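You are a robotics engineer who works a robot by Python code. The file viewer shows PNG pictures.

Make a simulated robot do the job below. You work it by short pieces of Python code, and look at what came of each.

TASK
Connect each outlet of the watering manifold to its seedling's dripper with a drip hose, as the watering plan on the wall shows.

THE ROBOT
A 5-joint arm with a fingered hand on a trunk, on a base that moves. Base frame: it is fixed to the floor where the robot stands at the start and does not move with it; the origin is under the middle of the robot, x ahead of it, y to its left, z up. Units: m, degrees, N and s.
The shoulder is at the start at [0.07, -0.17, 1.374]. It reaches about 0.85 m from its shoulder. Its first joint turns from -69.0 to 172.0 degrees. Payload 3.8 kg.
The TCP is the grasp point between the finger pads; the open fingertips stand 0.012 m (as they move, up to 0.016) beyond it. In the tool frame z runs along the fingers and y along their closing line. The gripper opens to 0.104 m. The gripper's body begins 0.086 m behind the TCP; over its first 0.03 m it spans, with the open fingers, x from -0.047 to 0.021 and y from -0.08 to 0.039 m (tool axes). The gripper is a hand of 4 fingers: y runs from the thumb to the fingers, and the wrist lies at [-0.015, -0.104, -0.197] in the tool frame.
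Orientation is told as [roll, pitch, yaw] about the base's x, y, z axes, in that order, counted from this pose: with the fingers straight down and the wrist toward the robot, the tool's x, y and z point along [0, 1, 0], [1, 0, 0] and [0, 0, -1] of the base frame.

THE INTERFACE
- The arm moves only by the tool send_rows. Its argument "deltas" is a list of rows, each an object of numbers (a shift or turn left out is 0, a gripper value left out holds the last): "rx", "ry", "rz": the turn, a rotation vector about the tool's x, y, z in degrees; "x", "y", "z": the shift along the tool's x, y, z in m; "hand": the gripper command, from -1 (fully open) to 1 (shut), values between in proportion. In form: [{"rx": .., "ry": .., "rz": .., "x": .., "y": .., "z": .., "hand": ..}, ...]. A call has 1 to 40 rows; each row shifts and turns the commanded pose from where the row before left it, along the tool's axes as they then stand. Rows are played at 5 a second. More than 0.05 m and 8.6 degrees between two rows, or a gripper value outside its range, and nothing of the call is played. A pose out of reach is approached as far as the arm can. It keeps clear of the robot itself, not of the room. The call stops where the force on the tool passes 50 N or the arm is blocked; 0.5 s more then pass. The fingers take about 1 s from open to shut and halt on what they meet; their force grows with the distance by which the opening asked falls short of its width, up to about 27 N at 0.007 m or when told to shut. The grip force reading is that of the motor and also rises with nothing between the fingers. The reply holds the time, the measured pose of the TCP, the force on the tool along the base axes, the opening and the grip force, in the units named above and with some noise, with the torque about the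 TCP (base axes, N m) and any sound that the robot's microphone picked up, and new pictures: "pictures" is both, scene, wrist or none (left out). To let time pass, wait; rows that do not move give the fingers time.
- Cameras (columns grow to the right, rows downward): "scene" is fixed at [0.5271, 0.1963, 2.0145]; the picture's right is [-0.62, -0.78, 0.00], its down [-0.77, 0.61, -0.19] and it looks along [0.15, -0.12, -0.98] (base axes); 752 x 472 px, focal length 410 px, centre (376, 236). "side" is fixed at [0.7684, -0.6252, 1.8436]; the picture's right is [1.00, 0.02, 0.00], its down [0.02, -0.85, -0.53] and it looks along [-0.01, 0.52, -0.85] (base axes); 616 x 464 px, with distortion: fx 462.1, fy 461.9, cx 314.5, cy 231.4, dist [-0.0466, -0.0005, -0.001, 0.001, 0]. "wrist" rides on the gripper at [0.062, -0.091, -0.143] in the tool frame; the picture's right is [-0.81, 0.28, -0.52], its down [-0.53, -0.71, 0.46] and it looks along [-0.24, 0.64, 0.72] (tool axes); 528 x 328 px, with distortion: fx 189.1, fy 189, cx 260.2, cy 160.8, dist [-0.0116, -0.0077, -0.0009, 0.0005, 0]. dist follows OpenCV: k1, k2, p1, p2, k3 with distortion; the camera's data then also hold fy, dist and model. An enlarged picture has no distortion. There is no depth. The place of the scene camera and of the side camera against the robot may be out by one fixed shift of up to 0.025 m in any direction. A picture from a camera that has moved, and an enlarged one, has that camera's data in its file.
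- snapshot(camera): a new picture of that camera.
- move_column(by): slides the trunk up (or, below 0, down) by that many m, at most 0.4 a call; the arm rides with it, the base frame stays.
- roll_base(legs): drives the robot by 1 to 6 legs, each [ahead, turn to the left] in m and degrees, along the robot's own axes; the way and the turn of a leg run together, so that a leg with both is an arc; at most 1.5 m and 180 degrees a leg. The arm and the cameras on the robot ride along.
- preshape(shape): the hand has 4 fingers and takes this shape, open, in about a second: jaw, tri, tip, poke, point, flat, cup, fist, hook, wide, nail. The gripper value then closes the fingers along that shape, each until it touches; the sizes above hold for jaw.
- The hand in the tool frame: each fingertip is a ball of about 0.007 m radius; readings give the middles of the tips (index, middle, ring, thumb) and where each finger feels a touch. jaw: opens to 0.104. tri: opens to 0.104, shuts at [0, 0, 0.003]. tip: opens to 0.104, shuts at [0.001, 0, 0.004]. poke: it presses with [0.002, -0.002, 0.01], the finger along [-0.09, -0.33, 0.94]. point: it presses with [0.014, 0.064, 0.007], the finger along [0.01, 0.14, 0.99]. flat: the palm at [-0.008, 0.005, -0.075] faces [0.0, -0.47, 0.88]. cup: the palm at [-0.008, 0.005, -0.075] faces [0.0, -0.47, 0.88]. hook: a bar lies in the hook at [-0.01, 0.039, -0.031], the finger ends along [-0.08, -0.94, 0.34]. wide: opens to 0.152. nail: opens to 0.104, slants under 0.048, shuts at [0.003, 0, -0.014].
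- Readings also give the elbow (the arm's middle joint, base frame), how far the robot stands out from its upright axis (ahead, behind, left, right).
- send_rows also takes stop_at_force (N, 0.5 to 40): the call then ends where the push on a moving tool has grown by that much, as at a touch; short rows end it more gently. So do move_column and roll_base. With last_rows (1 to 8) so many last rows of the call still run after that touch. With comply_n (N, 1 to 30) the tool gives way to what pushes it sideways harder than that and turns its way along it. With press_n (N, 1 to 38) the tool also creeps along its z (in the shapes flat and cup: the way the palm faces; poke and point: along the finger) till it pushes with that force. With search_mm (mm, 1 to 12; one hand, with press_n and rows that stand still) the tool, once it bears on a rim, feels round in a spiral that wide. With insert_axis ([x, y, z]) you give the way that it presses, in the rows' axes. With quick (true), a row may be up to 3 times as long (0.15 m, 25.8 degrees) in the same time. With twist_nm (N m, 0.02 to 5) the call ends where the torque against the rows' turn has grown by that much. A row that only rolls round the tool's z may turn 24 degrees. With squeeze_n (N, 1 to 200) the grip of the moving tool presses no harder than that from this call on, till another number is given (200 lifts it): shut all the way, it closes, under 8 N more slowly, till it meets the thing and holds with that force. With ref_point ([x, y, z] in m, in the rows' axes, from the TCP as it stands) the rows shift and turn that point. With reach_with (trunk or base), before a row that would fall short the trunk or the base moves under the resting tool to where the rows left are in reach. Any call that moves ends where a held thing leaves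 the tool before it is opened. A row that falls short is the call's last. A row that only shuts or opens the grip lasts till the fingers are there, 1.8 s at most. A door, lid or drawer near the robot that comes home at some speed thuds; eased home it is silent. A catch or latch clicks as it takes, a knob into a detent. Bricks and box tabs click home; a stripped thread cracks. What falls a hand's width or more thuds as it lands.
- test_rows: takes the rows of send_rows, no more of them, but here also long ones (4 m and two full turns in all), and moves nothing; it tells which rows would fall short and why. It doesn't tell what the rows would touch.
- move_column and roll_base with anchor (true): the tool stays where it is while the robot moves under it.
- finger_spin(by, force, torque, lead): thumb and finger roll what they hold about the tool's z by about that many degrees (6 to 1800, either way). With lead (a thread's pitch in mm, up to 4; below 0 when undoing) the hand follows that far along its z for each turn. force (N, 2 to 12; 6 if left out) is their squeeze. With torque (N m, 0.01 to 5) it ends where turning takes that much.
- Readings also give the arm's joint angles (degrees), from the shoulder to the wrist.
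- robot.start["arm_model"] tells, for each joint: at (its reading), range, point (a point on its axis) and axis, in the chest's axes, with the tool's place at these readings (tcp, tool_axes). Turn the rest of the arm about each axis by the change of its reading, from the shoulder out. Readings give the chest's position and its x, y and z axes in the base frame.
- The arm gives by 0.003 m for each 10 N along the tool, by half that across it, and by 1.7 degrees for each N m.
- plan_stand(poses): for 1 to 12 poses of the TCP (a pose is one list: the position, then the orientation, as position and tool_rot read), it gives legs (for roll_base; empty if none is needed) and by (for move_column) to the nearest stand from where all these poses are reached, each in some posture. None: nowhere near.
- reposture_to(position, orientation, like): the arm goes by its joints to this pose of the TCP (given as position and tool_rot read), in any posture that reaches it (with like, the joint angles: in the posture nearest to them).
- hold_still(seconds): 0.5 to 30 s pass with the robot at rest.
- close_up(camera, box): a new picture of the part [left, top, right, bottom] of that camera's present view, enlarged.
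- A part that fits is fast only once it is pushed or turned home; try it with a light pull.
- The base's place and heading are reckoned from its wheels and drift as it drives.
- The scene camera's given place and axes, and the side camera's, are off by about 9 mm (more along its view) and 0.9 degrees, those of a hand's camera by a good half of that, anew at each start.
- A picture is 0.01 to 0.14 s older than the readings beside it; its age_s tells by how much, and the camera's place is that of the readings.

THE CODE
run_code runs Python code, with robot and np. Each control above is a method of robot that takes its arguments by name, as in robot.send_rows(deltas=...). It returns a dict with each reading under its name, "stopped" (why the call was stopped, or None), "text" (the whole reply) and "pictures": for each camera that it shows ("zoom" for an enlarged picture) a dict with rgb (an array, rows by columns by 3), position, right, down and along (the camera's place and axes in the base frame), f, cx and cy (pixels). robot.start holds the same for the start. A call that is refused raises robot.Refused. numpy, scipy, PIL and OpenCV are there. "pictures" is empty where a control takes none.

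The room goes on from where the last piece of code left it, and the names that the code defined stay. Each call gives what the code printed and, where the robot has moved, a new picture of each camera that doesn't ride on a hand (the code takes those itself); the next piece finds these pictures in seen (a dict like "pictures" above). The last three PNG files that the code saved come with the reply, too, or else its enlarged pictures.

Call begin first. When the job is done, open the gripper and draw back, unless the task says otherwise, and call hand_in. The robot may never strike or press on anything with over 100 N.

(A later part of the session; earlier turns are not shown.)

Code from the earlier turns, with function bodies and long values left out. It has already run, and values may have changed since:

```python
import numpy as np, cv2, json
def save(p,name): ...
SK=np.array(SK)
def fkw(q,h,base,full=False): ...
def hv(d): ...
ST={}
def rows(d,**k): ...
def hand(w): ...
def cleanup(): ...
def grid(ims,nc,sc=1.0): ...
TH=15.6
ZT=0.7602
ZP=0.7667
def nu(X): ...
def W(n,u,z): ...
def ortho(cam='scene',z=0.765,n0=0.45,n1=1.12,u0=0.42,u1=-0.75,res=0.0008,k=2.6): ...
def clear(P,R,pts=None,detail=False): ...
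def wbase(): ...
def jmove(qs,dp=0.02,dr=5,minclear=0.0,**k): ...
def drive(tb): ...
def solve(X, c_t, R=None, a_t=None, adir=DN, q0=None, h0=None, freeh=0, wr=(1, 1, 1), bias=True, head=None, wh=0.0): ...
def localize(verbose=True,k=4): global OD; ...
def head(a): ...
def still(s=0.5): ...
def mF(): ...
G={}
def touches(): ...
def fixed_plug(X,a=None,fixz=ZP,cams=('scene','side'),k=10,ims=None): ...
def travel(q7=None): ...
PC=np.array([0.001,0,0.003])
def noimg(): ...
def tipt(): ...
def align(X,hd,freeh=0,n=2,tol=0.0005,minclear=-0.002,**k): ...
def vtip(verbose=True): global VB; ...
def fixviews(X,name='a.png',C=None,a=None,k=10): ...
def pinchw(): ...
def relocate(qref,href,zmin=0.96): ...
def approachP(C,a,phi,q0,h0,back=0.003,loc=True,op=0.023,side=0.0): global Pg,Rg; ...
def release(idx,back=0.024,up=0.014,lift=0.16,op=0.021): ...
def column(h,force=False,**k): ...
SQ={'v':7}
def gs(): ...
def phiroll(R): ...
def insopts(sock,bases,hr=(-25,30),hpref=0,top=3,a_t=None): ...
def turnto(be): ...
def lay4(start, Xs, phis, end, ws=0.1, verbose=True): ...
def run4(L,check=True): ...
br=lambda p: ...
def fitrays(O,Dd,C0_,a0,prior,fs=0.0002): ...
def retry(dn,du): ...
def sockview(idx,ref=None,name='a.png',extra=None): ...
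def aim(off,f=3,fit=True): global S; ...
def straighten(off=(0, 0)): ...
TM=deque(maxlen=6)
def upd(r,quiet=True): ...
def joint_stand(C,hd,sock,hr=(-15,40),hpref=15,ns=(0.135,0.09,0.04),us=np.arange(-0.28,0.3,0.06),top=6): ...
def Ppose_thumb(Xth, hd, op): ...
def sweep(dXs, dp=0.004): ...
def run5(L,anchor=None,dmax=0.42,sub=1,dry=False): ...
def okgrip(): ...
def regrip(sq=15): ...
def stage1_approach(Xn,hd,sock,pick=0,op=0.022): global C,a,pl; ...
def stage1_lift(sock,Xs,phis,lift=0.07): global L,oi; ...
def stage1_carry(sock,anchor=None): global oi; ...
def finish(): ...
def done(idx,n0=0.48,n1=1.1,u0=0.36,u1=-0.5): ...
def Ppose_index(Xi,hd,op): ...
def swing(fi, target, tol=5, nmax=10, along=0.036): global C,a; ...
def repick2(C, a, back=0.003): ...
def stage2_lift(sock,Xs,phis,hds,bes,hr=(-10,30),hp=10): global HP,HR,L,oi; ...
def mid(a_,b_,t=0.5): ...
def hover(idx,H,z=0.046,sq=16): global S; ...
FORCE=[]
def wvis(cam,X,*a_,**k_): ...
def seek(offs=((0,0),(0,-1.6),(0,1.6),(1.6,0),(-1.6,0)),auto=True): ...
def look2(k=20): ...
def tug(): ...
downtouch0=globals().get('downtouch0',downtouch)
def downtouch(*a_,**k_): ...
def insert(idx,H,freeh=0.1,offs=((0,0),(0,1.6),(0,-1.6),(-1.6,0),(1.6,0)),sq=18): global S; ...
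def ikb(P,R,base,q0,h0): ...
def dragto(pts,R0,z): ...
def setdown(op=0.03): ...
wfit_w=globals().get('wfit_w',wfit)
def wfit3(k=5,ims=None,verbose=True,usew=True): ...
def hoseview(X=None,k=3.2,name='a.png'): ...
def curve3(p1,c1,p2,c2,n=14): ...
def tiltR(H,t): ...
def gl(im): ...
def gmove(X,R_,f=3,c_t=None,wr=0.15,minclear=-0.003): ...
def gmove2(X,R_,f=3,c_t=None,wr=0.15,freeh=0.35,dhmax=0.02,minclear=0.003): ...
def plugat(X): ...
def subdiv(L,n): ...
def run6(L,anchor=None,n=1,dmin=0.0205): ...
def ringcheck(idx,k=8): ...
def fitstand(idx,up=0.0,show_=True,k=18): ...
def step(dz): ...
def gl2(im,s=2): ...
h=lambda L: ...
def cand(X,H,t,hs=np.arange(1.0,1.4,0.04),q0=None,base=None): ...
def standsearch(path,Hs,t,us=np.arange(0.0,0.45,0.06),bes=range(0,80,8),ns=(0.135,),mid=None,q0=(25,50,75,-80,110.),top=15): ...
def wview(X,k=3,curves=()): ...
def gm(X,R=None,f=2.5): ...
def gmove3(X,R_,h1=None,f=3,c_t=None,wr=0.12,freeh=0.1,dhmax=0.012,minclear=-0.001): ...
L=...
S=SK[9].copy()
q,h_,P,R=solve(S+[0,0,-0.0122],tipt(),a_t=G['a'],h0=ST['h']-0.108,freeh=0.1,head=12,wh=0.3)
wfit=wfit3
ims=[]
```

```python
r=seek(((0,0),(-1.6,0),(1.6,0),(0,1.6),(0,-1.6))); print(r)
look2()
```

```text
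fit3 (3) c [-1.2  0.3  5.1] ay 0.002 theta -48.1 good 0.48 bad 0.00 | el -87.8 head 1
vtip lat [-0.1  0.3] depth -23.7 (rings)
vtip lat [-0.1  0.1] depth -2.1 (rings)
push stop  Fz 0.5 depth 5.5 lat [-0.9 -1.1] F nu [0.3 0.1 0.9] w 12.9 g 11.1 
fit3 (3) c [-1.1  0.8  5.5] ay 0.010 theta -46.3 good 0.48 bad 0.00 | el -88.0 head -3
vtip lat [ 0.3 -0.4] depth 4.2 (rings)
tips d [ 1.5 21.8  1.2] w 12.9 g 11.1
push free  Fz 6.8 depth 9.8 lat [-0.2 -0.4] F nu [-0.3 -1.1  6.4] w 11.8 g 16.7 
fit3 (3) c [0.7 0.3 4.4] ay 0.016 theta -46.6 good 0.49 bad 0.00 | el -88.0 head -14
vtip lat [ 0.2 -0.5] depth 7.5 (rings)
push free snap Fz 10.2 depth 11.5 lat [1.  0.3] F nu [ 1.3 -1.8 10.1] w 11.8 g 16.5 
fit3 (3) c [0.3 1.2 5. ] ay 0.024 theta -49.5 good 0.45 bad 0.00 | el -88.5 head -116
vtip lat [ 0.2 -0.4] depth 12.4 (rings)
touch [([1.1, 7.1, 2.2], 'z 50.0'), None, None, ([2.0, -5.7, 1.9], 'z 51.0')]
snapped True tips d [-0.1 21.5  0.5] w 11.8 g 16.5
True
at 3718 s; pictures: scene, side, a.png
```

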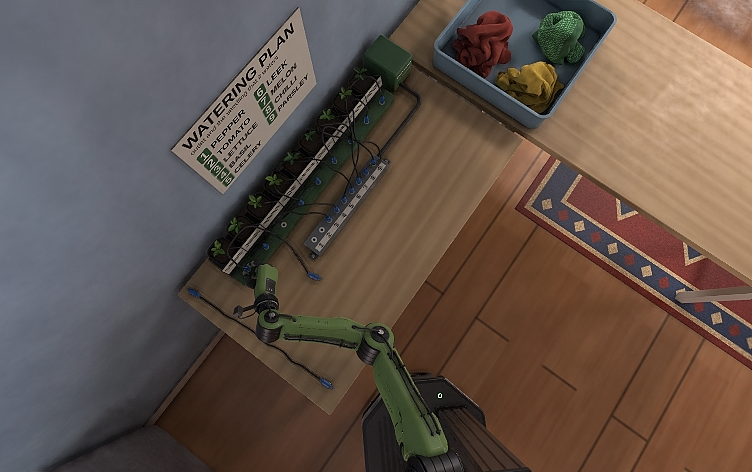

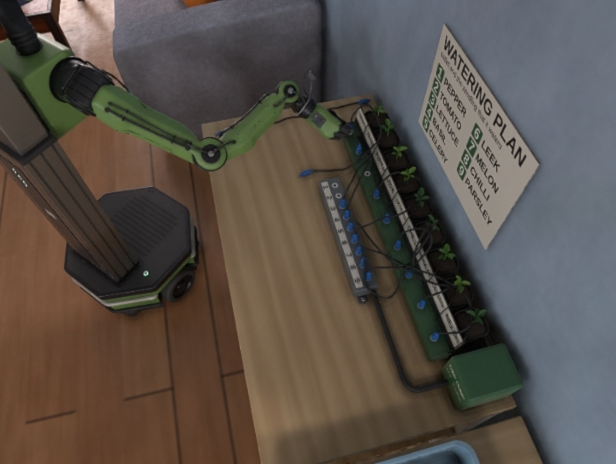

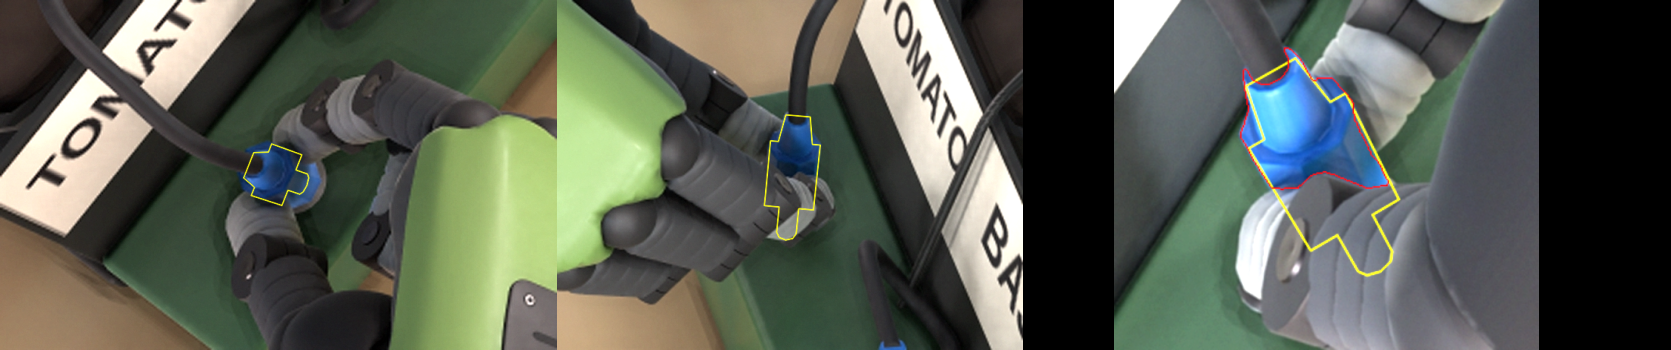

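```python
wfit=wfit_w
def ease(fz=2.5):
    for i in range(8):
        f=mF()[2]
        if f<fz: break
        upd(robot.move_column(by=float(np.clip((f-fz+0.8)*0.0005,0.0008,0.003)))); still()
    print('eased',nu(mF()).round(1),gs())
def done2(idx,n0=0.48,n1=1.1,u0=0.36,u1=-0.5,**k):
    ease(); release(idx,**k); column(1.42); travel(); still(1); fitstand(idx)
    save(ortho(n0=n0,n1=n1,u0=u0,u1=u1,res=0.0006,k=3.5),'a.png'); cleanup()
done2(9)
```

```text
eased [0.5 0.4 1.6] tips d [ 2.5 22.2  0.6] w 10.7 g 10.2
back F [ 0.2  0.  -0. ]
lifted to [0.916 0.149 0.984] F [0.1 0.2 0.3] None
9 C-S [ 0.2 -0.  11.6] tilt 0.6 head -113 good 0.83 bad 0.00 tip [  0.1  -0.2 -12.6]
at 3747 s; pictures: scene, side, a.png
```

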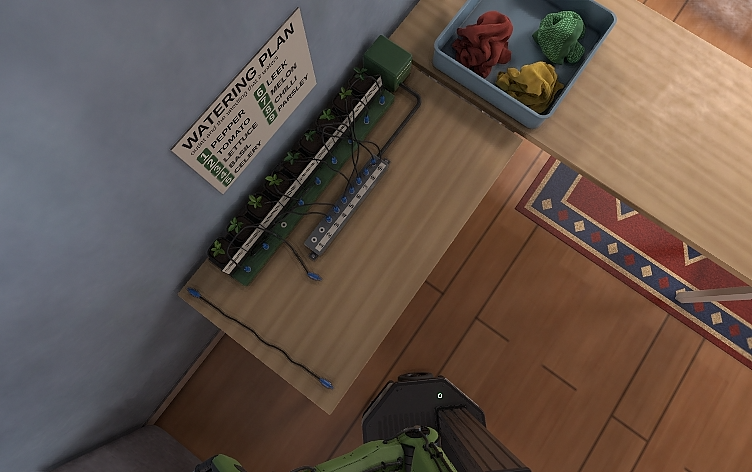

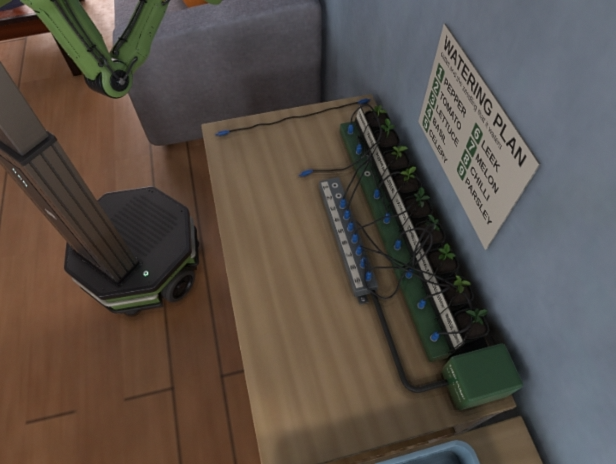

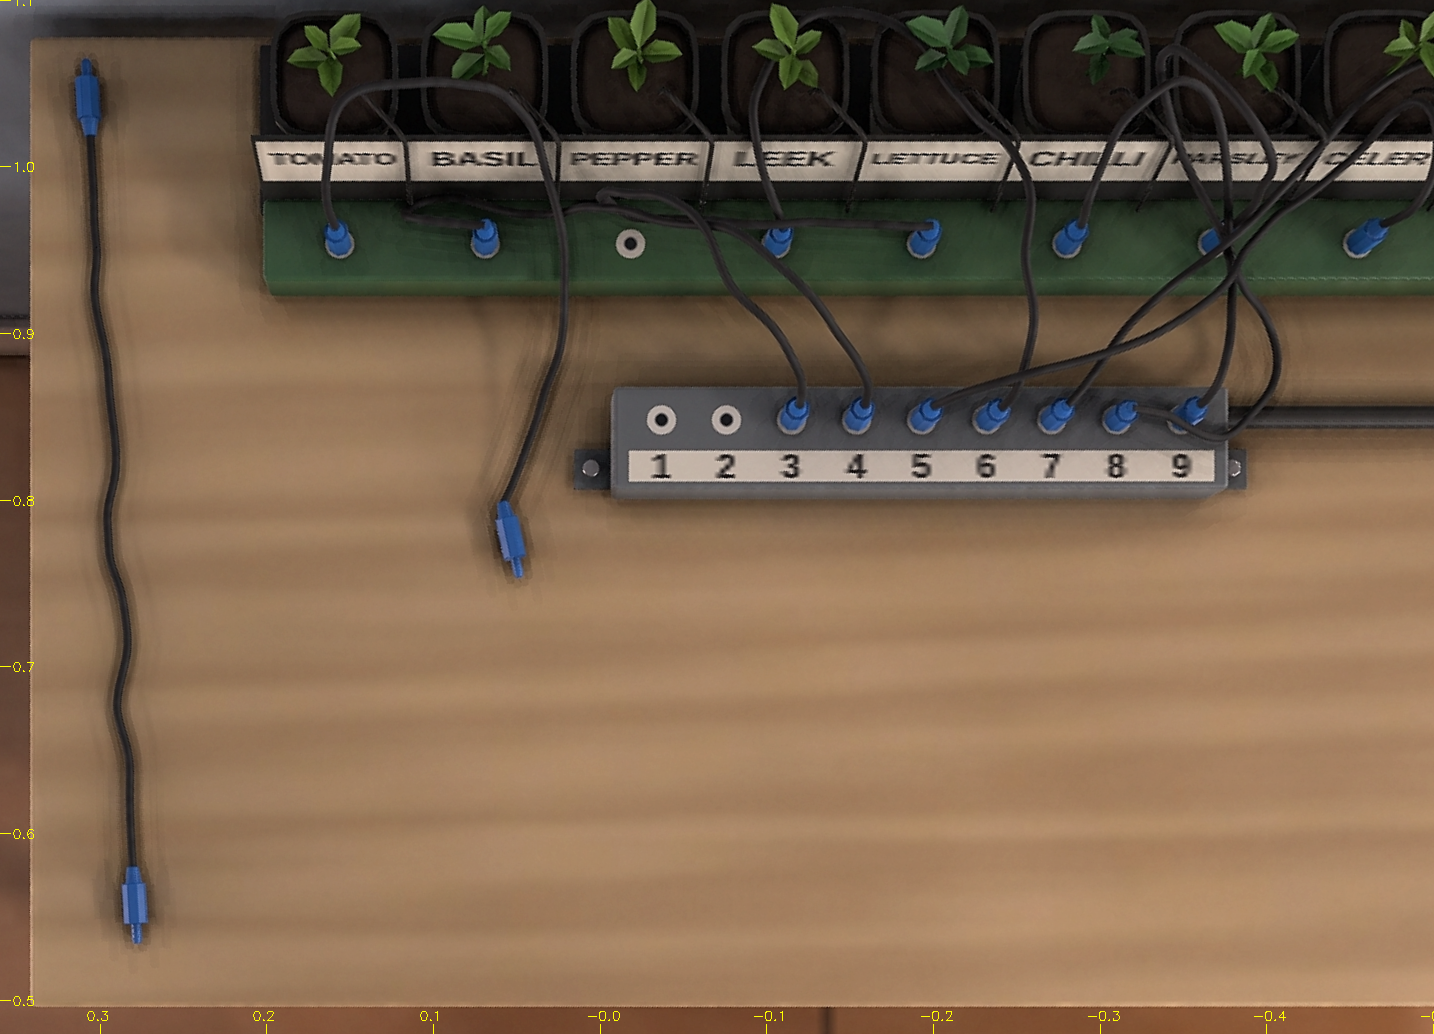

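```python
C,a=fixed_plug(W(0.777,0.054,ZP),hv(TH-168))
_=joint_stand(W(0.70,0.0,ZP),-105,1,hr=(-28,-8),hpref=-19,us=np.arange(0.2,0.48,0.04),top=4)
b=wbase()
for be in (25,33,41,49,57):
    base=(b[0],b[1],TH+be)
    out=[]
    for X,H_,t in ((C,head(a)+180,15),(W(0.70,0.0,ZP),75,0)):
        best=None
        for tt in (t-15,t,t+10):
          R_=tiltR(H_,tt)
          q,h_,e=ikb(X-R_@PC,R_,base,np.array([0,45,75,-70,110.]),1.25)
          out.append('H%.0f t%d e%.1f h%.2f %s c%.3f'%(H_,tt,e,h_,q.round(),clear(*fkw(q,h_,base,True)[:3])))
    print(be); print('   '+'\n   '.join(out))
noimg()
```

```text
plug [0.777  0.0538 0.7663] head -167.6 el -0.2 good 0.98 bad 0.00 ['scene', 'side']
cost 1.12 n,u 0.040 0.40 pick hd 38 h 1.12 q [ -6.  62.  79. -85.  32.] | hd 39 H -21 h 0.99 q [ 43.  68.  39. -80. 114.]
cost 1.17 n,u 0.040 0.36 pick hd 42 h 1.14 q [ -9.  61.  77. -87.  37.] | hd 39 H -22 h 0.99 q [ 40.  67.  48. -88. 118.]
cost 1.20 n,u 0.040 0.32 pick hd 45 h 1.15 q [-10.  60.  82. -93.  39.] | hd 39 H -20 h 1.11 q [ 29.  59.  47. -81. 129.]
cost 1.23 n,u 0.135 0.36 pick hd 58 h 1.30 q [-38.  51.  68. -73.  69.] | hd 25 H -17 h 1.15 q [ 17.  52.  72. -86. 130.]
25
   H12 t0 e4.7 h1.07 [  34.   40.   79. -111.   79.] c0.013
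   H12 t15 e0.0 h1.12 [ 21.  40.  86. -99.  96.] c0.014
   H12 t25 e0.0 h1.14 [ 12.  41.  90. -88. 107.] c0.014
   H75 t-15 e0.0 h1.36 [  4.  34.  59. -44.  38.] c0.014
   H75 t0 e6.3 h1.44 [20. 29. 15. -6. 38.] c0.016
   H75 t10 e12.1 h1.43 [10. 31. 30. -5. 51.] c0.013
33
   H12 t0 e0.0 h1.24 [ 21.  40.  59. -88.  93.] c0.014
   H12 t15 e0.0 h1.28 [ 10.  40.  65. -74. 109.] c0.014
   H12 t25 e0.0 h1.25 [  1.  43.  76. -71. 121.] c0.014
   H75 t-15 e0.0 h1.40 [  1.  37.  47. -33.  47.] c0.014
   H75 t0 e6.3 h1.44 [ 9. 34. 22. -6. 52.] c0.015
   H75 t10 e0.0 h1.23 [-56.  88.  85. -16. 133.] c0.015
41
   H12 t0 e0.0 h1.34 [ 22.  40.  29. -64.  99.] c0.014
   H12 t15 e0.0 h1.36 [  8.  40.  44. -56. 116.] c0.014
   H12 t25 e0.0 h1.32 [ -4.  44.  61. -57. 130.] c0.014
   H75 t-15 e0.0 h1.43 [ -2.  39.  34. -23.  55.] c0.014
   H75 t0 e5.6 h1.43 [-6. 40. 32. -7. 68.] c0.015
   H75 t10 e0.0 h1.28 [-51.  72.  75. -12. 123.] c0.015
49
   H12 t0 e1.0 h1.35 [ 28.  44.   3. -47. 100.] c0.015
   H12 t15 e0.0 h1.40 [ 13.  41.  16. -37. 119.] c0.014
   H12 t25 e0.0 h1.37 [ -7.  43.  45. -45. 138.] c0.014
   H75 t-15 e0.4 h1.44 [ -4.  40.  22. -14.  63.] c0.014
   H75 t0 e0.0 h1.30 [-58.  70.  74. -19. 124.] c0.015
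   H75 t10 e0.0 h1.34 [-43.  57.  58.  -3. 112.] c0.015
57
   H12 t0 e8.4 h1.36 [ 18.  45.   3. -45. 110.] c0.014
   H12 t15 e3.2 h1.39 [ 11.  43.   3. -28. 125.] c0.015
   H12 t25 e0.0 h1.40 [ -4.  42.  23. -30. 142.] c0.014
   H75 t-15 e1.0 h1.44 [-10.  41.  16.  -8.  74.] c0.014
   H75 t0 e0.0 h1.36 [-46.  53.  54. -10. 111.] c0.015
   H75 t10 e0.0 h1.39 [-32.  47.  31.  12. 105.] c0.015
at 3747 s; pictures: z.png
```

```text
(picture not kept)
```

```python
turnto(33); TM.clear(); b=wbase()
R_=tiltR(head(a)+180,0); Xg=np.array([C[0],C[1],ZP+0.001])
qg,hg,e=ikb(Xg-R_@PC,R_,b,np.array([21,40,59,-88,93.]),1.24); print(qg.round(),hg,e)
rows([{'hand':hand(0.024)},{}],squeeze_n=200)
relocate(qg,hg)
qg,hg,_,_=solve(Xg,PC,R=R_,q0=qg,h0=hg,freeh=0.05); jmove([qg],dp=0.03,dr=7,minclear=0.03)
column(hg+0.05); r=upd(robot.move_column(by=float(hg+0.018-ST['h']),stop_at_force=3)); still()
d=pinchw()-Xg; q,_,P,R=solve(Xg,PC,R=R_,h0=ST['h']-d[2],q0=ST['q']); jmove([q],dp=0.004,dr=2); still()
print((nu(pinchw()-Xg)*1000).round(1),nu(mF()).round(1)); fixed_plug(C,a); fixviews(C,'a.png',C,a); cleanup()
```

```text
[ 21.  40.  59. -88.  93.] 1.2385649313375116 5.809971615744299e-06
look [ 29.  38.  58. -90.  99.] 3
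loc 3 of 3 shift [ 0.0006 -0.0032  0.0929] rms 0.28 pose fix [ 0.0002 -0.0013  0.1049] [ 0.0128  0.0059 -0.0007] OD [-0.0005  0.0039  2.1301]
[ 1.4 -2.  18.3] [0.2 0.  0.2]
plug [0.7662 0.0519 0.7667] head 166.9 el 0.0 good 0.20 bad 0.00 ['side']
at 3761 s; pictures: scene, side, a.png
```

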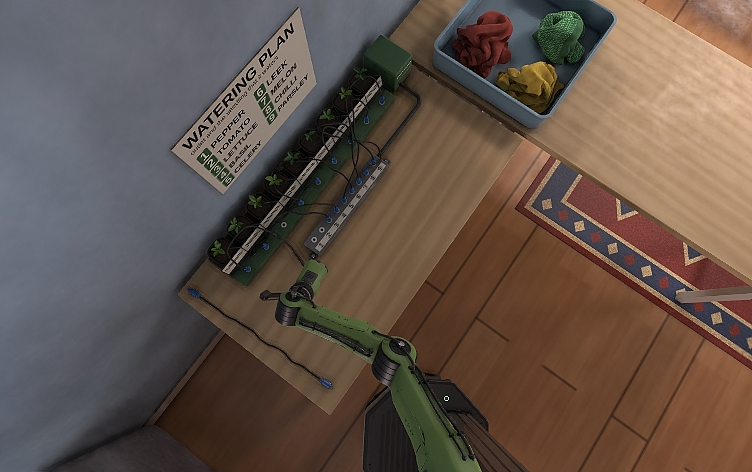

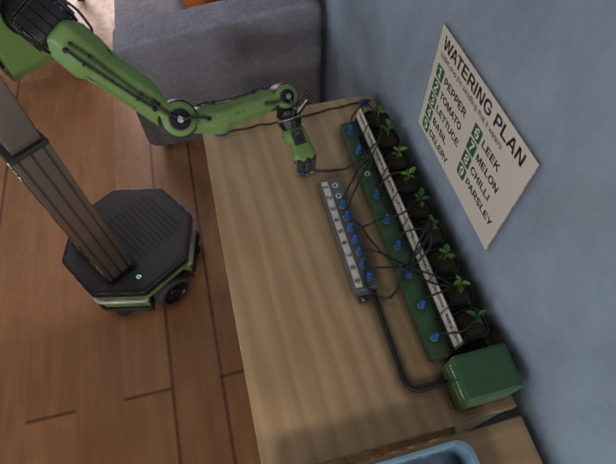

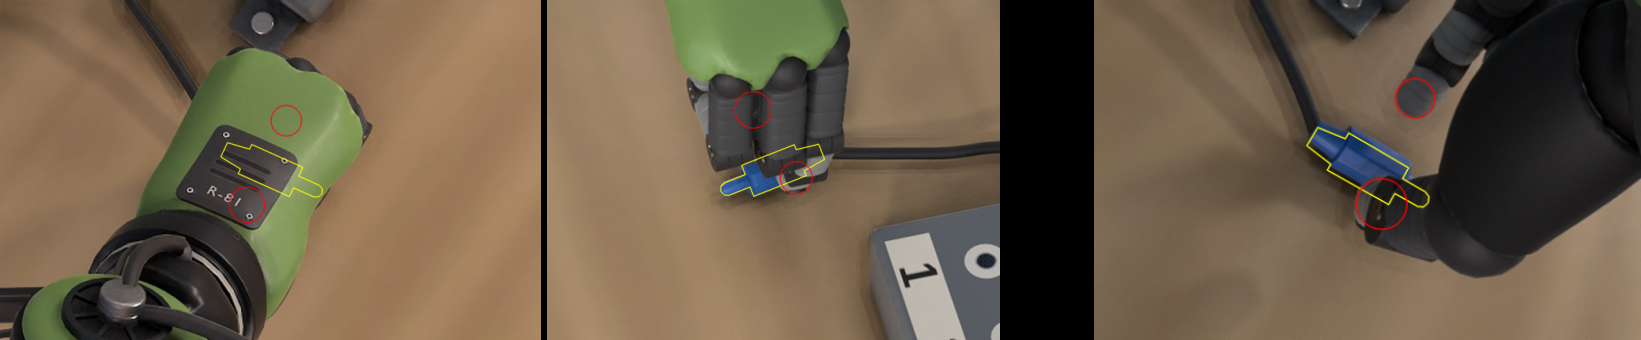

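```python
ok=downtouch0(); print(ok,(pinchw()[2]-ZT)*1000)
if mF()[2]>1.5: upd(robot.move_column(by=0.0006)); still()
SQ['v']=9; rows([{'hand':hand(0.016)},{'hand':1.0},{},{}],squeeze_n=9); still(); touches(); print(gs())
upd(robot.move_column(by=0.010)); still(); touches(); print(gs(),nu(mF()).round(1))
fixviews(pinchw(),'a.png'); cleanup()
```

```text
down: pinch h 9.0 F [-0.2  0.2  0.2] stop
touch [([3.1, 20.7, 11.5], 'z 0.5'), None, None, None]
True 8.998263812805662
touch [([0.9, 6.8, 3.2], 'z 8.8'), None, None, ([1.5, -6.8, 1.7], 'z 10.3')]
tips d [ 0.4 23.   1.3] w 15.4 g 9.1
touch [([1.2, 6.4, 4.6], 'z 16.3'), None, None, ([0.4, -6.1, 2.4], 'z 18.5')]
tips d [ 0.4 23.   1.3] w 15.3 g 9.2 [-0.1  0.2  0. ]
at 3767 s; pictures: scene, side, a.png
```

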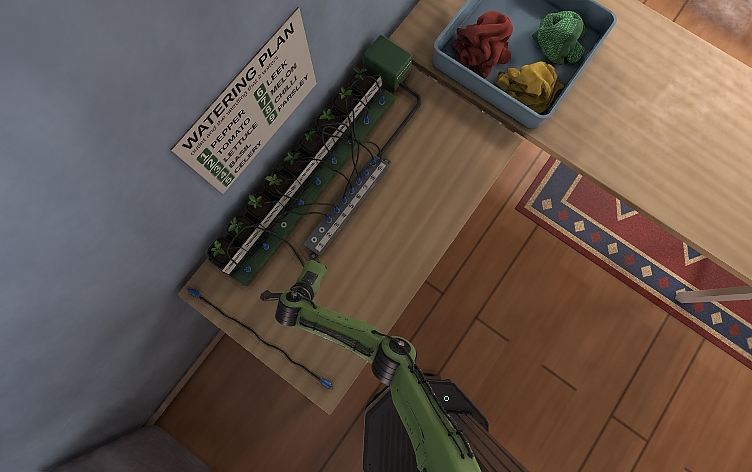

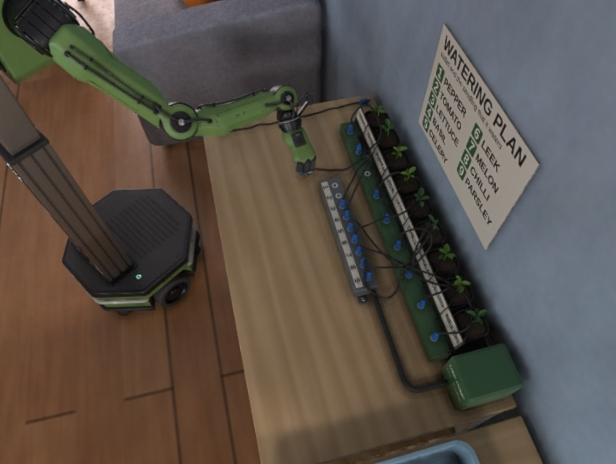

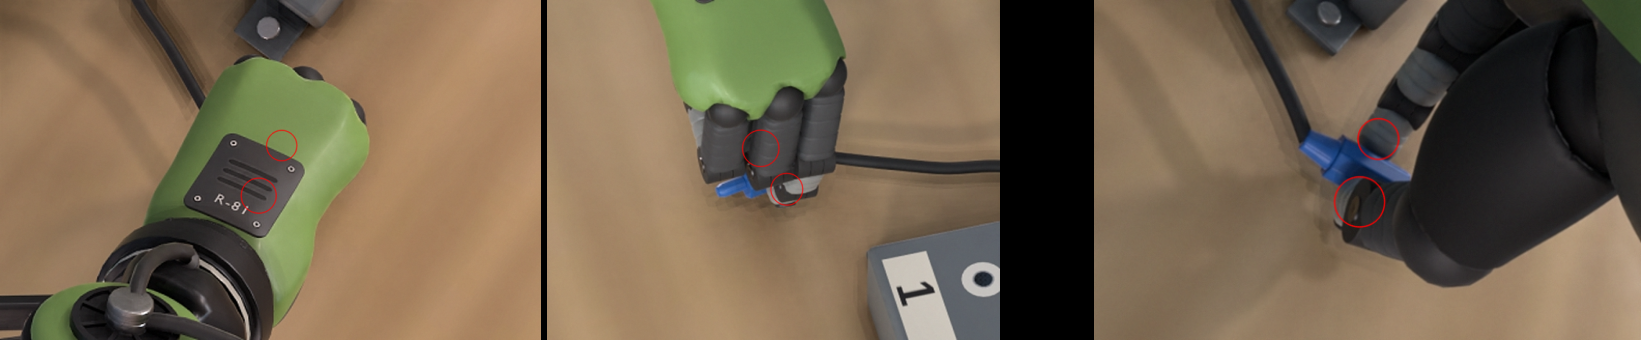

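```python
z=ZT+0.020
steps=[((0.745,0.05),22,0),((0.715,0.04),38,-5),((0.70,0.025),56,-10),((0.69,0.01),74,-15)]
for (n_,u_),H_,t in steps:
    ok=gmove3(W(n_,u_,z),tiltR(H_,t),freeh=0.05,dhmax=0.02,wr=0.3)
    if not ok or not okgrip(): break
hoseview(W(0.80,0.05,0.8),3.2)
```

```text
[0.745 0.051 0.779] phi 0 roll 0 xhead 22 F [-0.2 -0.2  0.6] tips d [ 0.  23.9  0.6] w 13.9 g 9.8 [ 12.  38.  61. -77.  92.] 1.315
[0.715 0.04  0.782] phi 5 roll 0 xhead 38 F [-0.  -0.4 -0.1] tips d [ 0.8 24.   1. ] w 14.0 g 9.2 [  4.  38.  62. -67.  81.] 1.356
[0.7   0.024 0.78 ] phi 10 roll 0 xhead 56 F [-0.2 -0.3 -0.4] tips d [ 0.8 24.   1. ] w 14.0 g 9.2 [ -1.  38.  61. -54.  66.] 1.381
[0.691 0.012 0.779] phi 15 roll -0 xhead 74 F [-0.1  0.1  0.2] tips d [ 0.8 24.   1. ] w 14.0 g 9.2 [ -4.  38.  59. -41.  52.] 1.399
at 3800 s; pictures: scene, side, a.png
```

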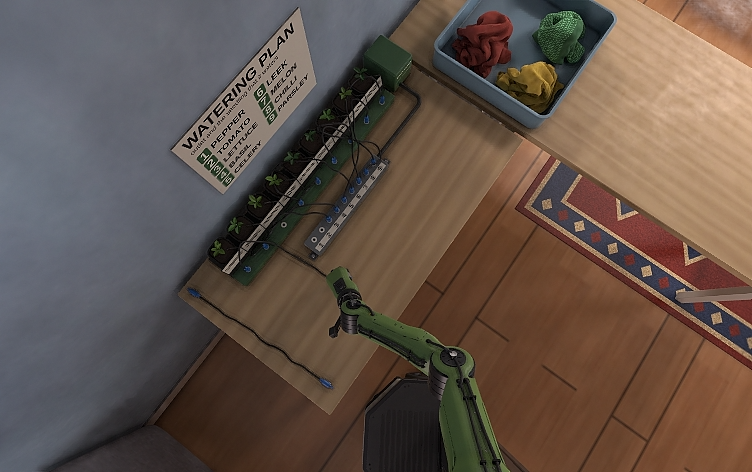

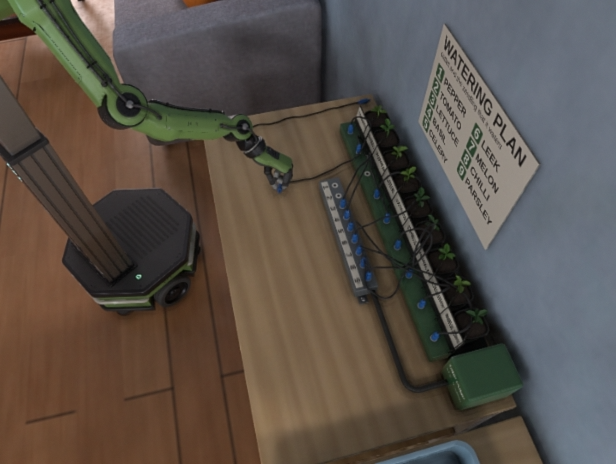

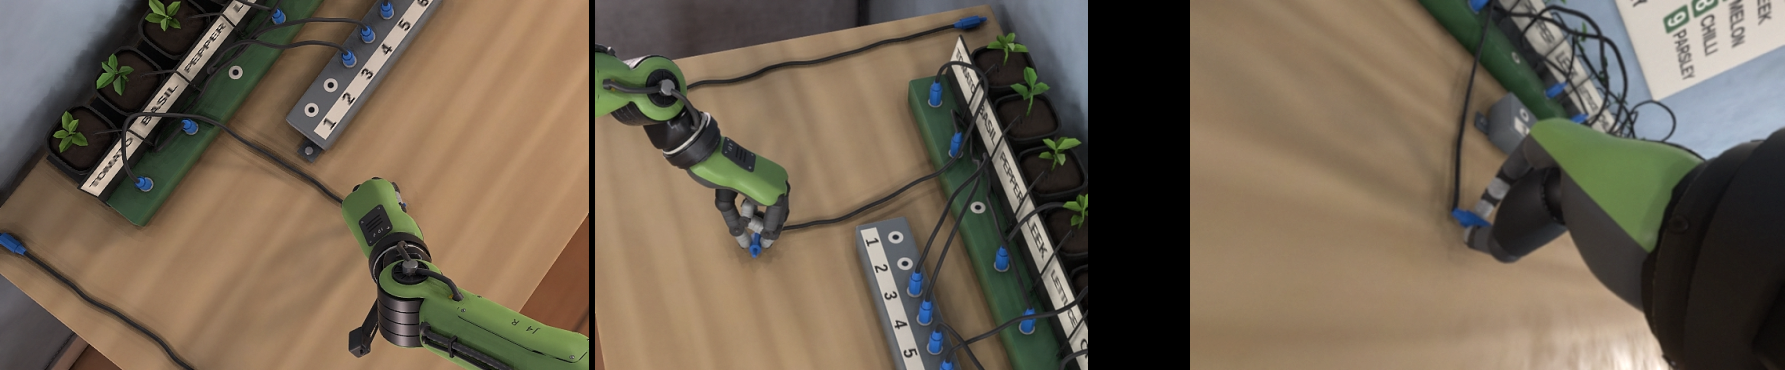

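```python
upd(robot.move_column(by=float(ZT+0.0085-pinchw()[2]),stop_at_force=2.5)); still(); print('h %.1f'%((pinchw()[2]-ZT)*1000),nu(mF()).round(1))
rows([{'hand':hand(0.024)},{},{}],squeeze_n=200); still(); column(1.48); travel(); still(1)
ims=[]; C,a=fixed_plug(W(0.69,0.01,ZP),hv(TH-106),ims=ims)
save(grid([cv2.resize(i,(500,int(i.shape[0]*500/i.shape[1]))) for i in ims],2),'a.png'); cleanup()
o=joint_stand(C,head(a),1,hr=(-28,-8),hpref=-19,us=np.arange(0.2,0.48,0.03),top=8)
```

```text
t 3801.4 P [0.6683 0.1682 0.7751] rot [-14.9, 0.0, -2.8] q [ -4.8  38.3  59.2 -41.7  52. ] h 1.3888 base [ 0.012   0.3304 46.5072] F [ 0.2 -0.4  2.4] w 0.0137 g 9.1 stop the force on the tool changed by as much as was asked; the commanded pose is now the measured one {'touch': [[0.0011, 0.0061, 0.0029], None, None, [-0.0001, -0.0065, 0.0036]]}
h 12.0 [-0.2 -0.9  1.6]
plug [0.6914 0.0105 0.7664] head -122.5 el -0.3 good 0.95 bad 0.00 ['scene', 'side']
cost 1.16 n,u 0.040 0.38 pick hd 45 h 1.14 q [  1.  59.  62. -94.  39.] | hd 39 H -22 h 0.99 q [ 41.  68.  44. -84. 116.]
cost 1.18 n,u 0.040 0.41 pick hd 42 h 1.16 q [ -2.  59.  60. -88.  40.] | hd 39 H -21 h 0.99 q [ 44.  69.  37. -77. 113.]
cost 1.27 n,u 0.040 0.35 pick hd 53 h 1.21 q [ -1.  55.  47. -84.  46.] | hd 39 H -21 h 1.11 q [ 31.  60.  41. -76. 127.]
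cost 1.28 n,u 0.040 0.29 pick hd 62 h 1.26 q [  0.  51.  33. -78.  51.] | hd 39 H -19 h 1.11 q [ 27.  58.  53. -84. 130.]
cost 1.30 n,u 0.040 0.44 pick hd 42 h 1.13 q [  3.  61.  57. -87.  34.] | hd 39 H -17 h 0.99 q [ 48.  71.  29. -68. 107.]
cost 1.32 n,u 0.090 0.44 pick hd 38 h 1.16 q [ -6.  58.  72. -95.  41.] | hd 25 H -16 h 1.03 q [ 39.  58.  54. -80. 111.]
cost 1.32 n,u 0.135 0.47 pick hd 32 h 1.16 q [ -9.  59.  78. -93.  41.] | hd 18 H -17 h 1.03 q [ 37.  55.  63. -83. 109.]
cost 1.32 n,u 0.090 0.47 pick hd 38 h 1.18 q [ -5.  58.  60. -82.  40.] | hd 25 H -16 h 1.03 q [ 42.  59.  47. -74. 108.]
at 3814 s; pictures: scene, side, a.png
```

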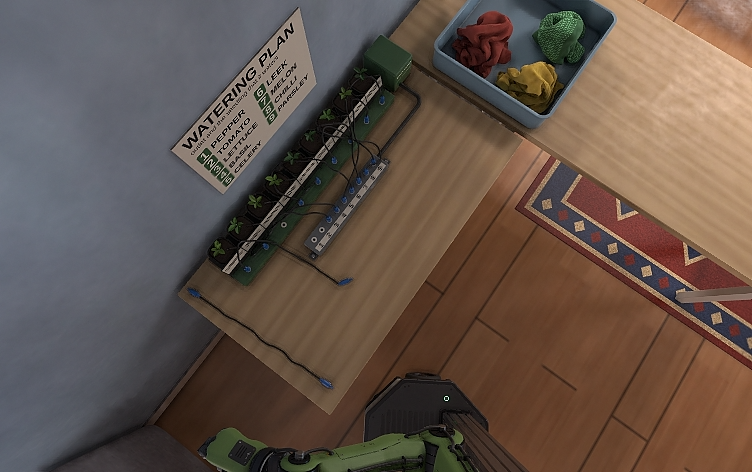

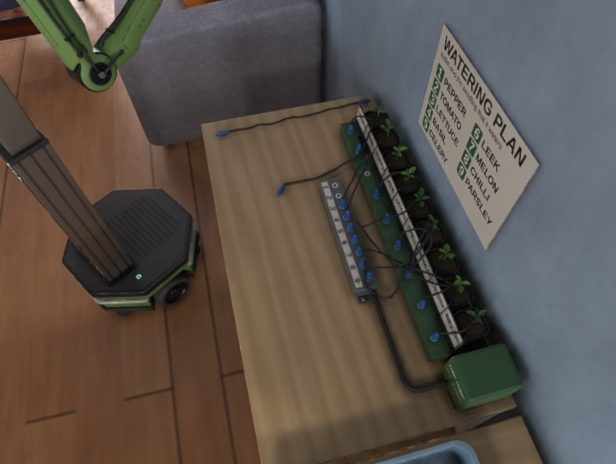

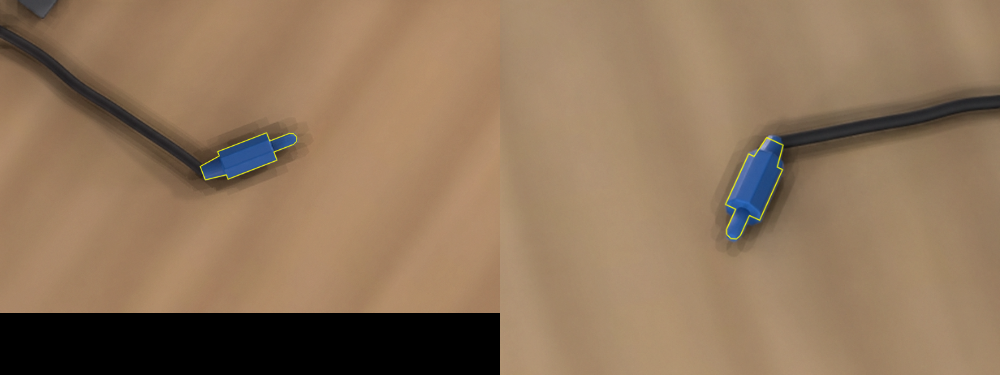

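```python
pl=o[2]
drive(pl['base']); TM.clear()
approachP(C,a,56,pl['q'],pl['h'],back=0.004,op=0.022)
fixed_plug(C,a); fixviews(C,'a.png',C,a); cleanup()
```

```text
legs [[0.0, -62.755], [-0.056, 0.0], [0.0, 82.513]]
pick q [ -4.  53.  50. -85.  49.] h 1.232 rot err (tool) [-0. -0.  0.] clear (np.float64(0.006291957262073997), (np.int64(0), np.int64(0)))
look [  4.  51.  48. -87.  55.] 3
low path 0.16773854333954172 0.9376680831648732
loc 3 of 3 shift [-0.0007 -0.0012  0.5119] rms 0.21 pose fix [-0.0003 -0.0005  0.2479] [ 0.0264  0.0307 -0.0012] OD [0.0019 0.0032 2.642 ]
over: err [ 0.5  0.1 15.2] rot [ 0.3  0.1 -0. ] F [-0.1 -0.1  0.3]
plug [0.6914 0.0104 0.7665] head -122.5 el -0.5 good 0.92 bad 0.00 ['scene', 'side']
at 3839 s; pictures: scene, side, a.png
```

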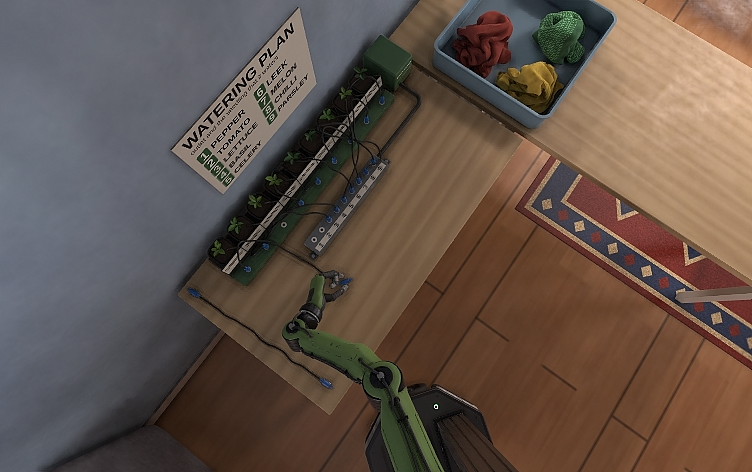

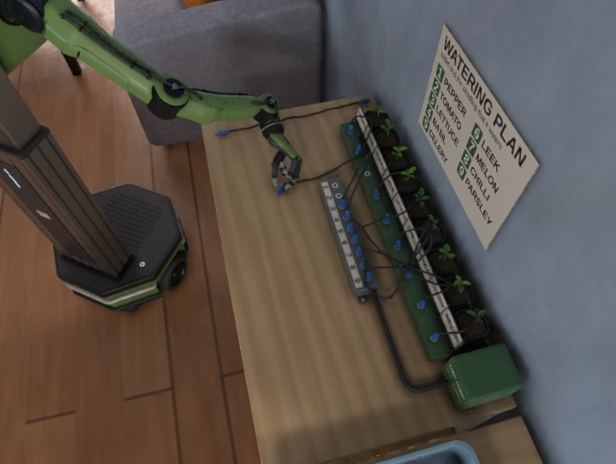

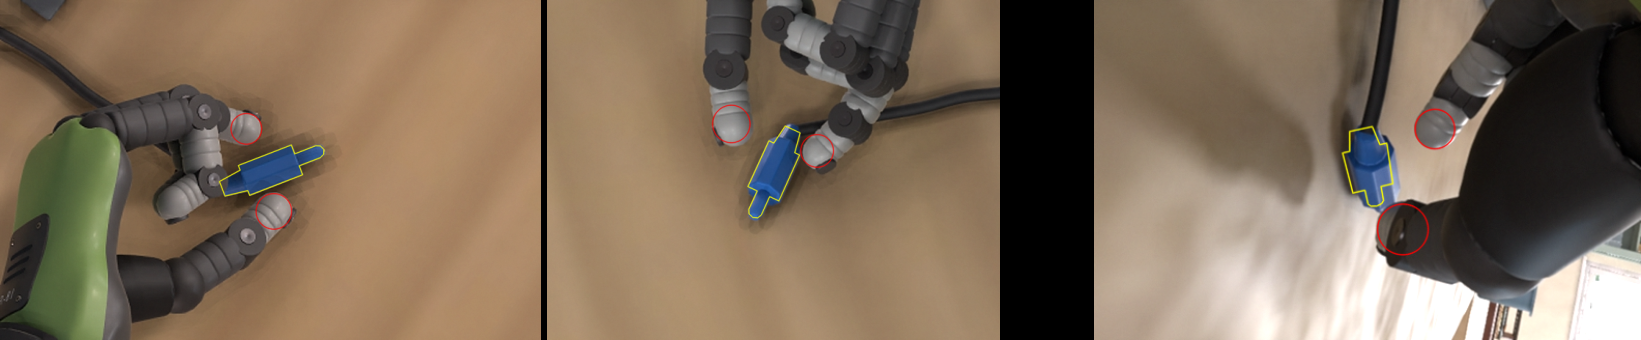

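```python
Xs=[W(0.70,-0.01,0.84),W(0.72,-0.04,0.86),W(0.76,-0.07,0.87),W(0.80,-0.08,0.87)]
ok=stage2_lift(1,Xs,[38,15,-10,-27],[-132,-150,-172,-190],[34,37,40,43,46],hr=(-28,-12),hp=-19); print(ok)
```

```text
down: pinch h 6.7 F [-0.  -0.   0.8] stop
touch [([3.5, 20.3, 11.0], 'z 0.1'), None, None, ([2.7, -22.1, 12.5], 'z -0.0')]
touch [([2.1, 11.2, 7.7], 'z 3.4'), None, None, ([1.7, -7.3, 4.2], 'z 5.8')]
g 3.1 F [ 0.31 -0.12  1.6 ]
hand c [-1.3 -0.1  5.9] ay -0.005 theta -33.9 good 0.49 bad 0.00 | el -0.1 head -123 | g 3.1 delta idx -1.6 th 1.1 along -3.3
hand c [-1.6  0.5  6.5] ay -0.012 theta -33.6 good 0.52 bad 0.00 | el -0.5 head -123 | g 2.7 delta idx -1.5 th 1.3 along -4.6
squeeze asked 24.1 got 11.0 w 12.4 tips dx 0.7 dz 1.4
hand c [-1.8  0.4  7. ] ay 0.001 theta -34.4 good 0.48 bad 0.00 | el 0.3 head -123 | g 11.0 delta idx -0.1 th 1.3 along -4.7
touch [([1.2, 7.1, 2.8], 'z 11.5'), None, None, ([0.3, -5.3, 2.8], 'z 12.3')]
delta 0.6
True tips d [ 0.7 22.7  1.4] w 12.4 g 11.0
hand c [-1.6  0.5  7. ] ay -0.017 theta -33.9 good 0.47 bad 0.00 | el -0.2 head -124 | g 10.7 delta idx 0.4 th 1.4 along -4.9
tips d [ 0.8 23.7  0.6] w 12.5 g 10.7 [0.695 0.014 0.822]
   cost 0.55 base n,u [0.04  0.347] hd 37 | H -19 h 1.03 q [ 37.  62.  49. -85. 117.] cond 0.29 clear 0.004
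   cost 0.56 base n,u [0.04  0.347] hd 37 | H -19 h 1.06 q [ 35.  61.  47. -82. 119.] cond 0.28 clear 0.004
   cost 0.57 base n,u [0.04  0.347] hd 37 | H -19 h 1.00 q [ 39.  64.  51. -88. 114.] cond 0.29 clear 0.004
[  4.  53.  47. -84.  61.] h 1.30 beta 48 X [ 0.701 -0.009  0.843] phi 41 roll 7 plug head -135 el -15 clear 0.082
[ 12.  54.  46. -85.  76.] h 1.29 beta 42 X [ 0.72  -0.039  0.863] phi 23 roll 14 plug head -147 el -33 clear 0.096
[ 21.  57.  46. -86.  93.] h 1.24 beta 38 X [ 0.759 -0.069  0.873] phi -0 roll 15 plug head -156 el -54 clear 0.086
[ 30.  60.  47. -86. 107.] h 1.17 beta 37 X [ 0.799 -0.079  0.872] phi -19 roll 9 plug head -162 el -73 clear 0.064
[ 37.  62.  49. -85. 117.] h 1.08 beta 37 X [ 0.839 -0.073  0.86 ] phi -34 roll 1 plug head -10 el -90 clear 0.037
True
at 3850 s; pictures: scene, side, a.png
```

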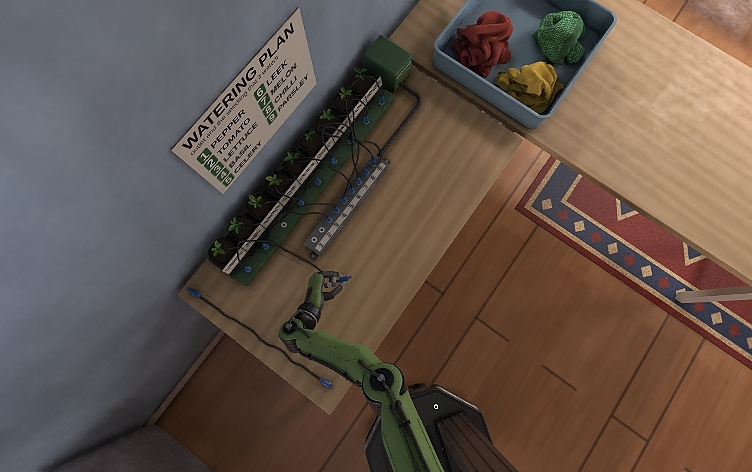

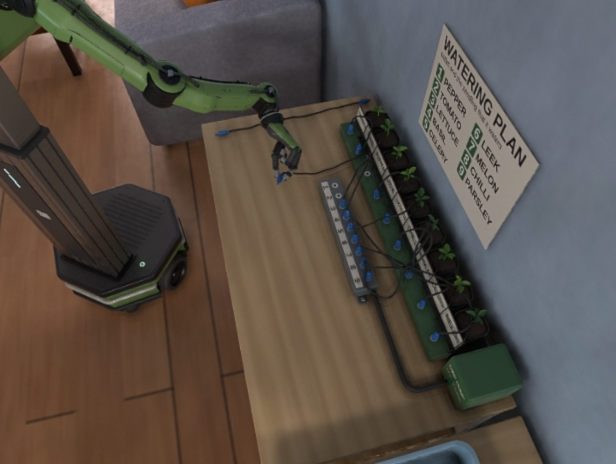

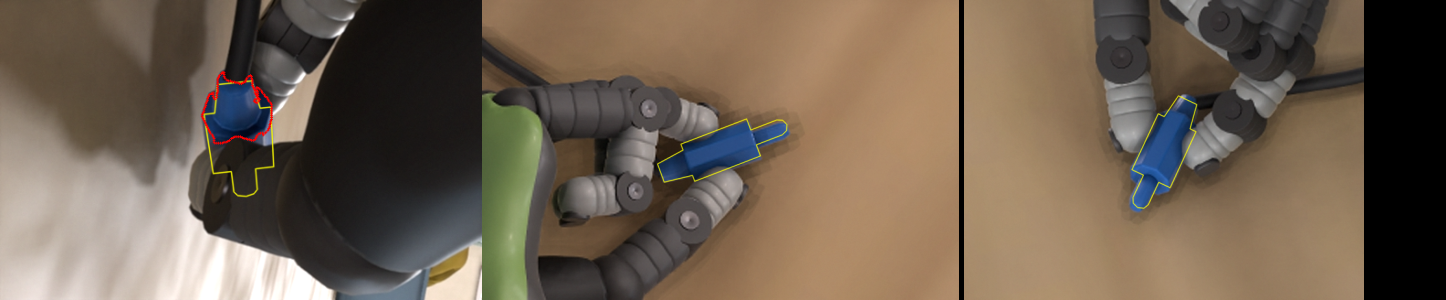

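```python
ok=run6(L[:3],9,2); wfit()
if ok: ok=run6(L[3:4],9,2); still(); wfit(); localize()
hoseview(W(0.87,0.02,0.83),3.6)
```

```text
tips d [ 0.8 23.7  0.6] w 12.5 g 10.7 [0.696 0.004 0.829]
tips d [ 0.8 23.7  0.6] w 12.5 g 11.1 [ 0.7   -0.011  0.841]
tips d [ 0.8 23.7  0.6] w 12.5 g 10.5 [ 0.709 -0.022  0.848]
tips d [ 0.8 23.7  0.6] w 12.5 g 10.5 [ 0.72  -0.037  0.859]
tips d [ 0.5 23.   2.3] w 11.7 g 10.6 [ 0.74  -0.053  0.863]
tips d [ 0.5 23.   2.3] w 11.7 g 10.9 [ 0.759 -0.071  0.868]
hand c [-1.5  1.1  6.7] ay -0.017 theta -32.9 good 0.52 bad 0.00 | el -54.8 head -155 | g 10.9 delta idx -0.4 th 1.2 along -3.8
tips d [ 0.5 23.   2.3] w 11.7 g 10.8 [ 0.781 -0.074  0.869]
tips d [-0.1 22.8  2. ] w 13.0 g 11.6 [ 0.799 -0.08   0.87 ]
hand c [-1.1  1.2  6.9] ay -0.038 theta -33.7 good 0.52 bad 0.00 | el -73.8 head -166 | g 10.8 delta idx -0.2 th 0.8 along -4.7
loc 2 of 2 shift [ 0.0006  0.0026 -0.2268] rms 0.2 pose fix [ 0.0003  0.001  -0.575 ] [-0.0029 -0.0222  0.0009] OD [0.0012 0.0056 2.4152]
at 3875 s; pictures: scene, side, a.png
```

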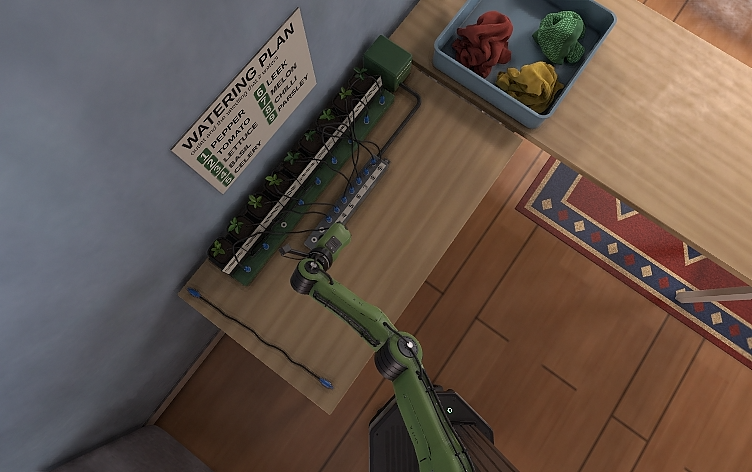

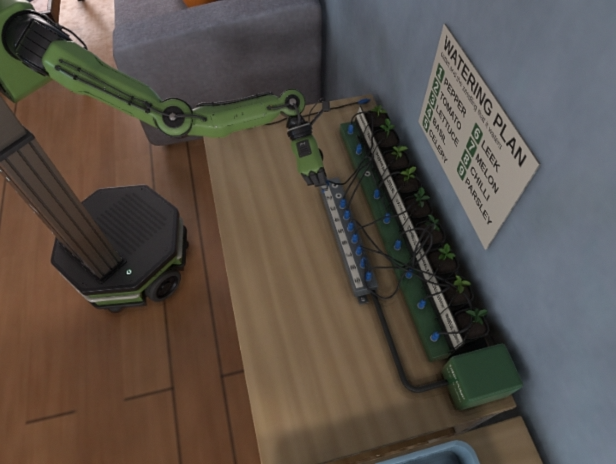

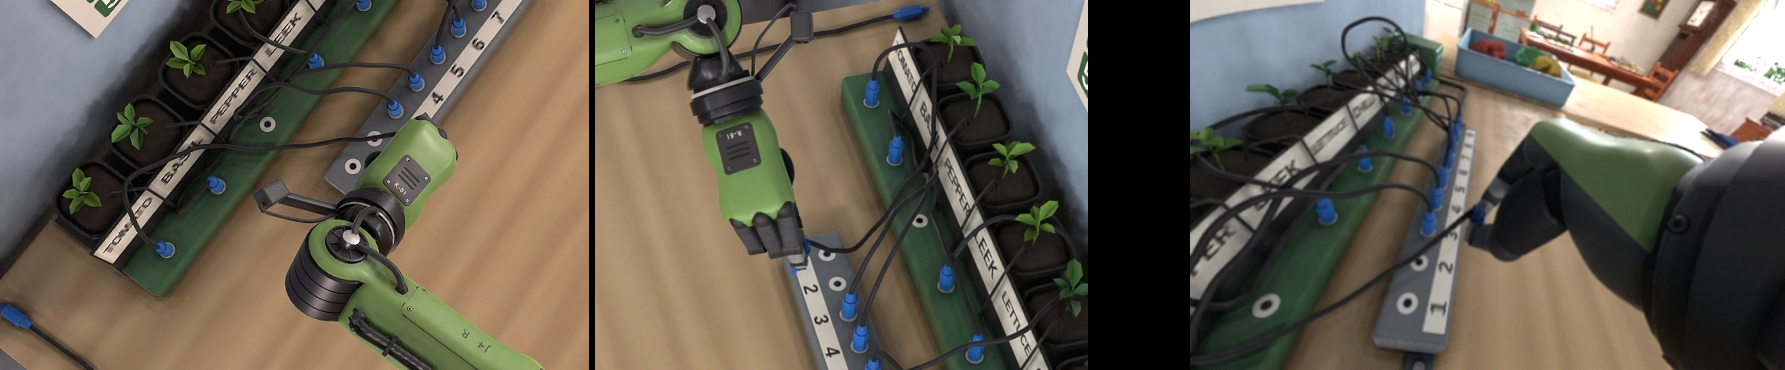

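```python
b=wbase()
oi=insopts(1,[(b[0],b[1],b[2]+d) for d in (0,)],hr=(-28,-12),hpref=-19,top=3)[0]
ok=run6([(oi['q2'],oi['h2']+0.045,oi['base'][2]-TH)],9,3); still(); wfit(); localize(); S=SK[1].copy(); vtip()
ims=[]; wfit(ims=ims); g0=(G['c'].copy(),G['a'].copy()); wfit3(ims=ims); vtip()
save(grid([cv2.resize(i,(int(i.shape[1]*330/i.shape[0]),330)) for i in ims],4),'b.png')
hoseview(W(0.89,-0.02,0.83),5)
```

```text
cost 0.55 base n,u [0.04 0.35] hd 37 | H -19 h 1.03 q [ 36.  62.  50. -84. 115.] cond 0.29 clear 0.004
   cost 0.56 base n,u [0.04 0.35] hd 37 | H -19 h 1.00 q [ 39.  64.  52. -87. 112.] cond 0.29 clear 0.004
   cost 0.56 base n,u [0.04 0.35] hd 37 | H -19 h 1.06 q [ 34.  61.  48. -81. 118.] cond 0.28 clear 0.004
tips d [ 0.9 23.4  1.1] w 11.3 g 10.5 [ 0.814 -0.077  0.862]
tips d [ 0.9 23.4  1.1] w 11.6 g 10.8 [ 0.829 -0.075  0.859]
tips d [ 0.9 23.4  1.1] w 11.6 g 11.1 [ 0.843 -0.074  0.852]
hand c [-1.   1.4  7.3] ay -0.029 theta -33.7 good 0.40 bad 0.03 | el -89.5 head -110 | g 10.4 delta idx 0.1 th 1.5 along -4.3
loc 2 of 2 shift [-0.0004 -0.0014  0.0183] rms 0.25 pose fix [-0.0002 -0.0005 -0.8441] [-0.0032 -0.0216 -0.0003] OD [0.0008 0.0042 2.4335]
vtip lat [ 1.6 -4. ] depth -26.7 (rings)
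hand c [-0.6  1.5  7.5] ay -0.020 theta -32.4 good 0.43 bad 0.02 | el -88.4 head -51 | g 10.4 delta idx 0.4 th 1.8 along -4.3
fit3 (3) c [-1.5  1.4  7.3] ay -0.025 theta -35.3 good 0.52 bad 0.03 | el -88.3 head -173
vtip lat [ 0.6 -3.8] depth -26.4 (rings)
at 3881 s; pictures: scene, side, a.png
```

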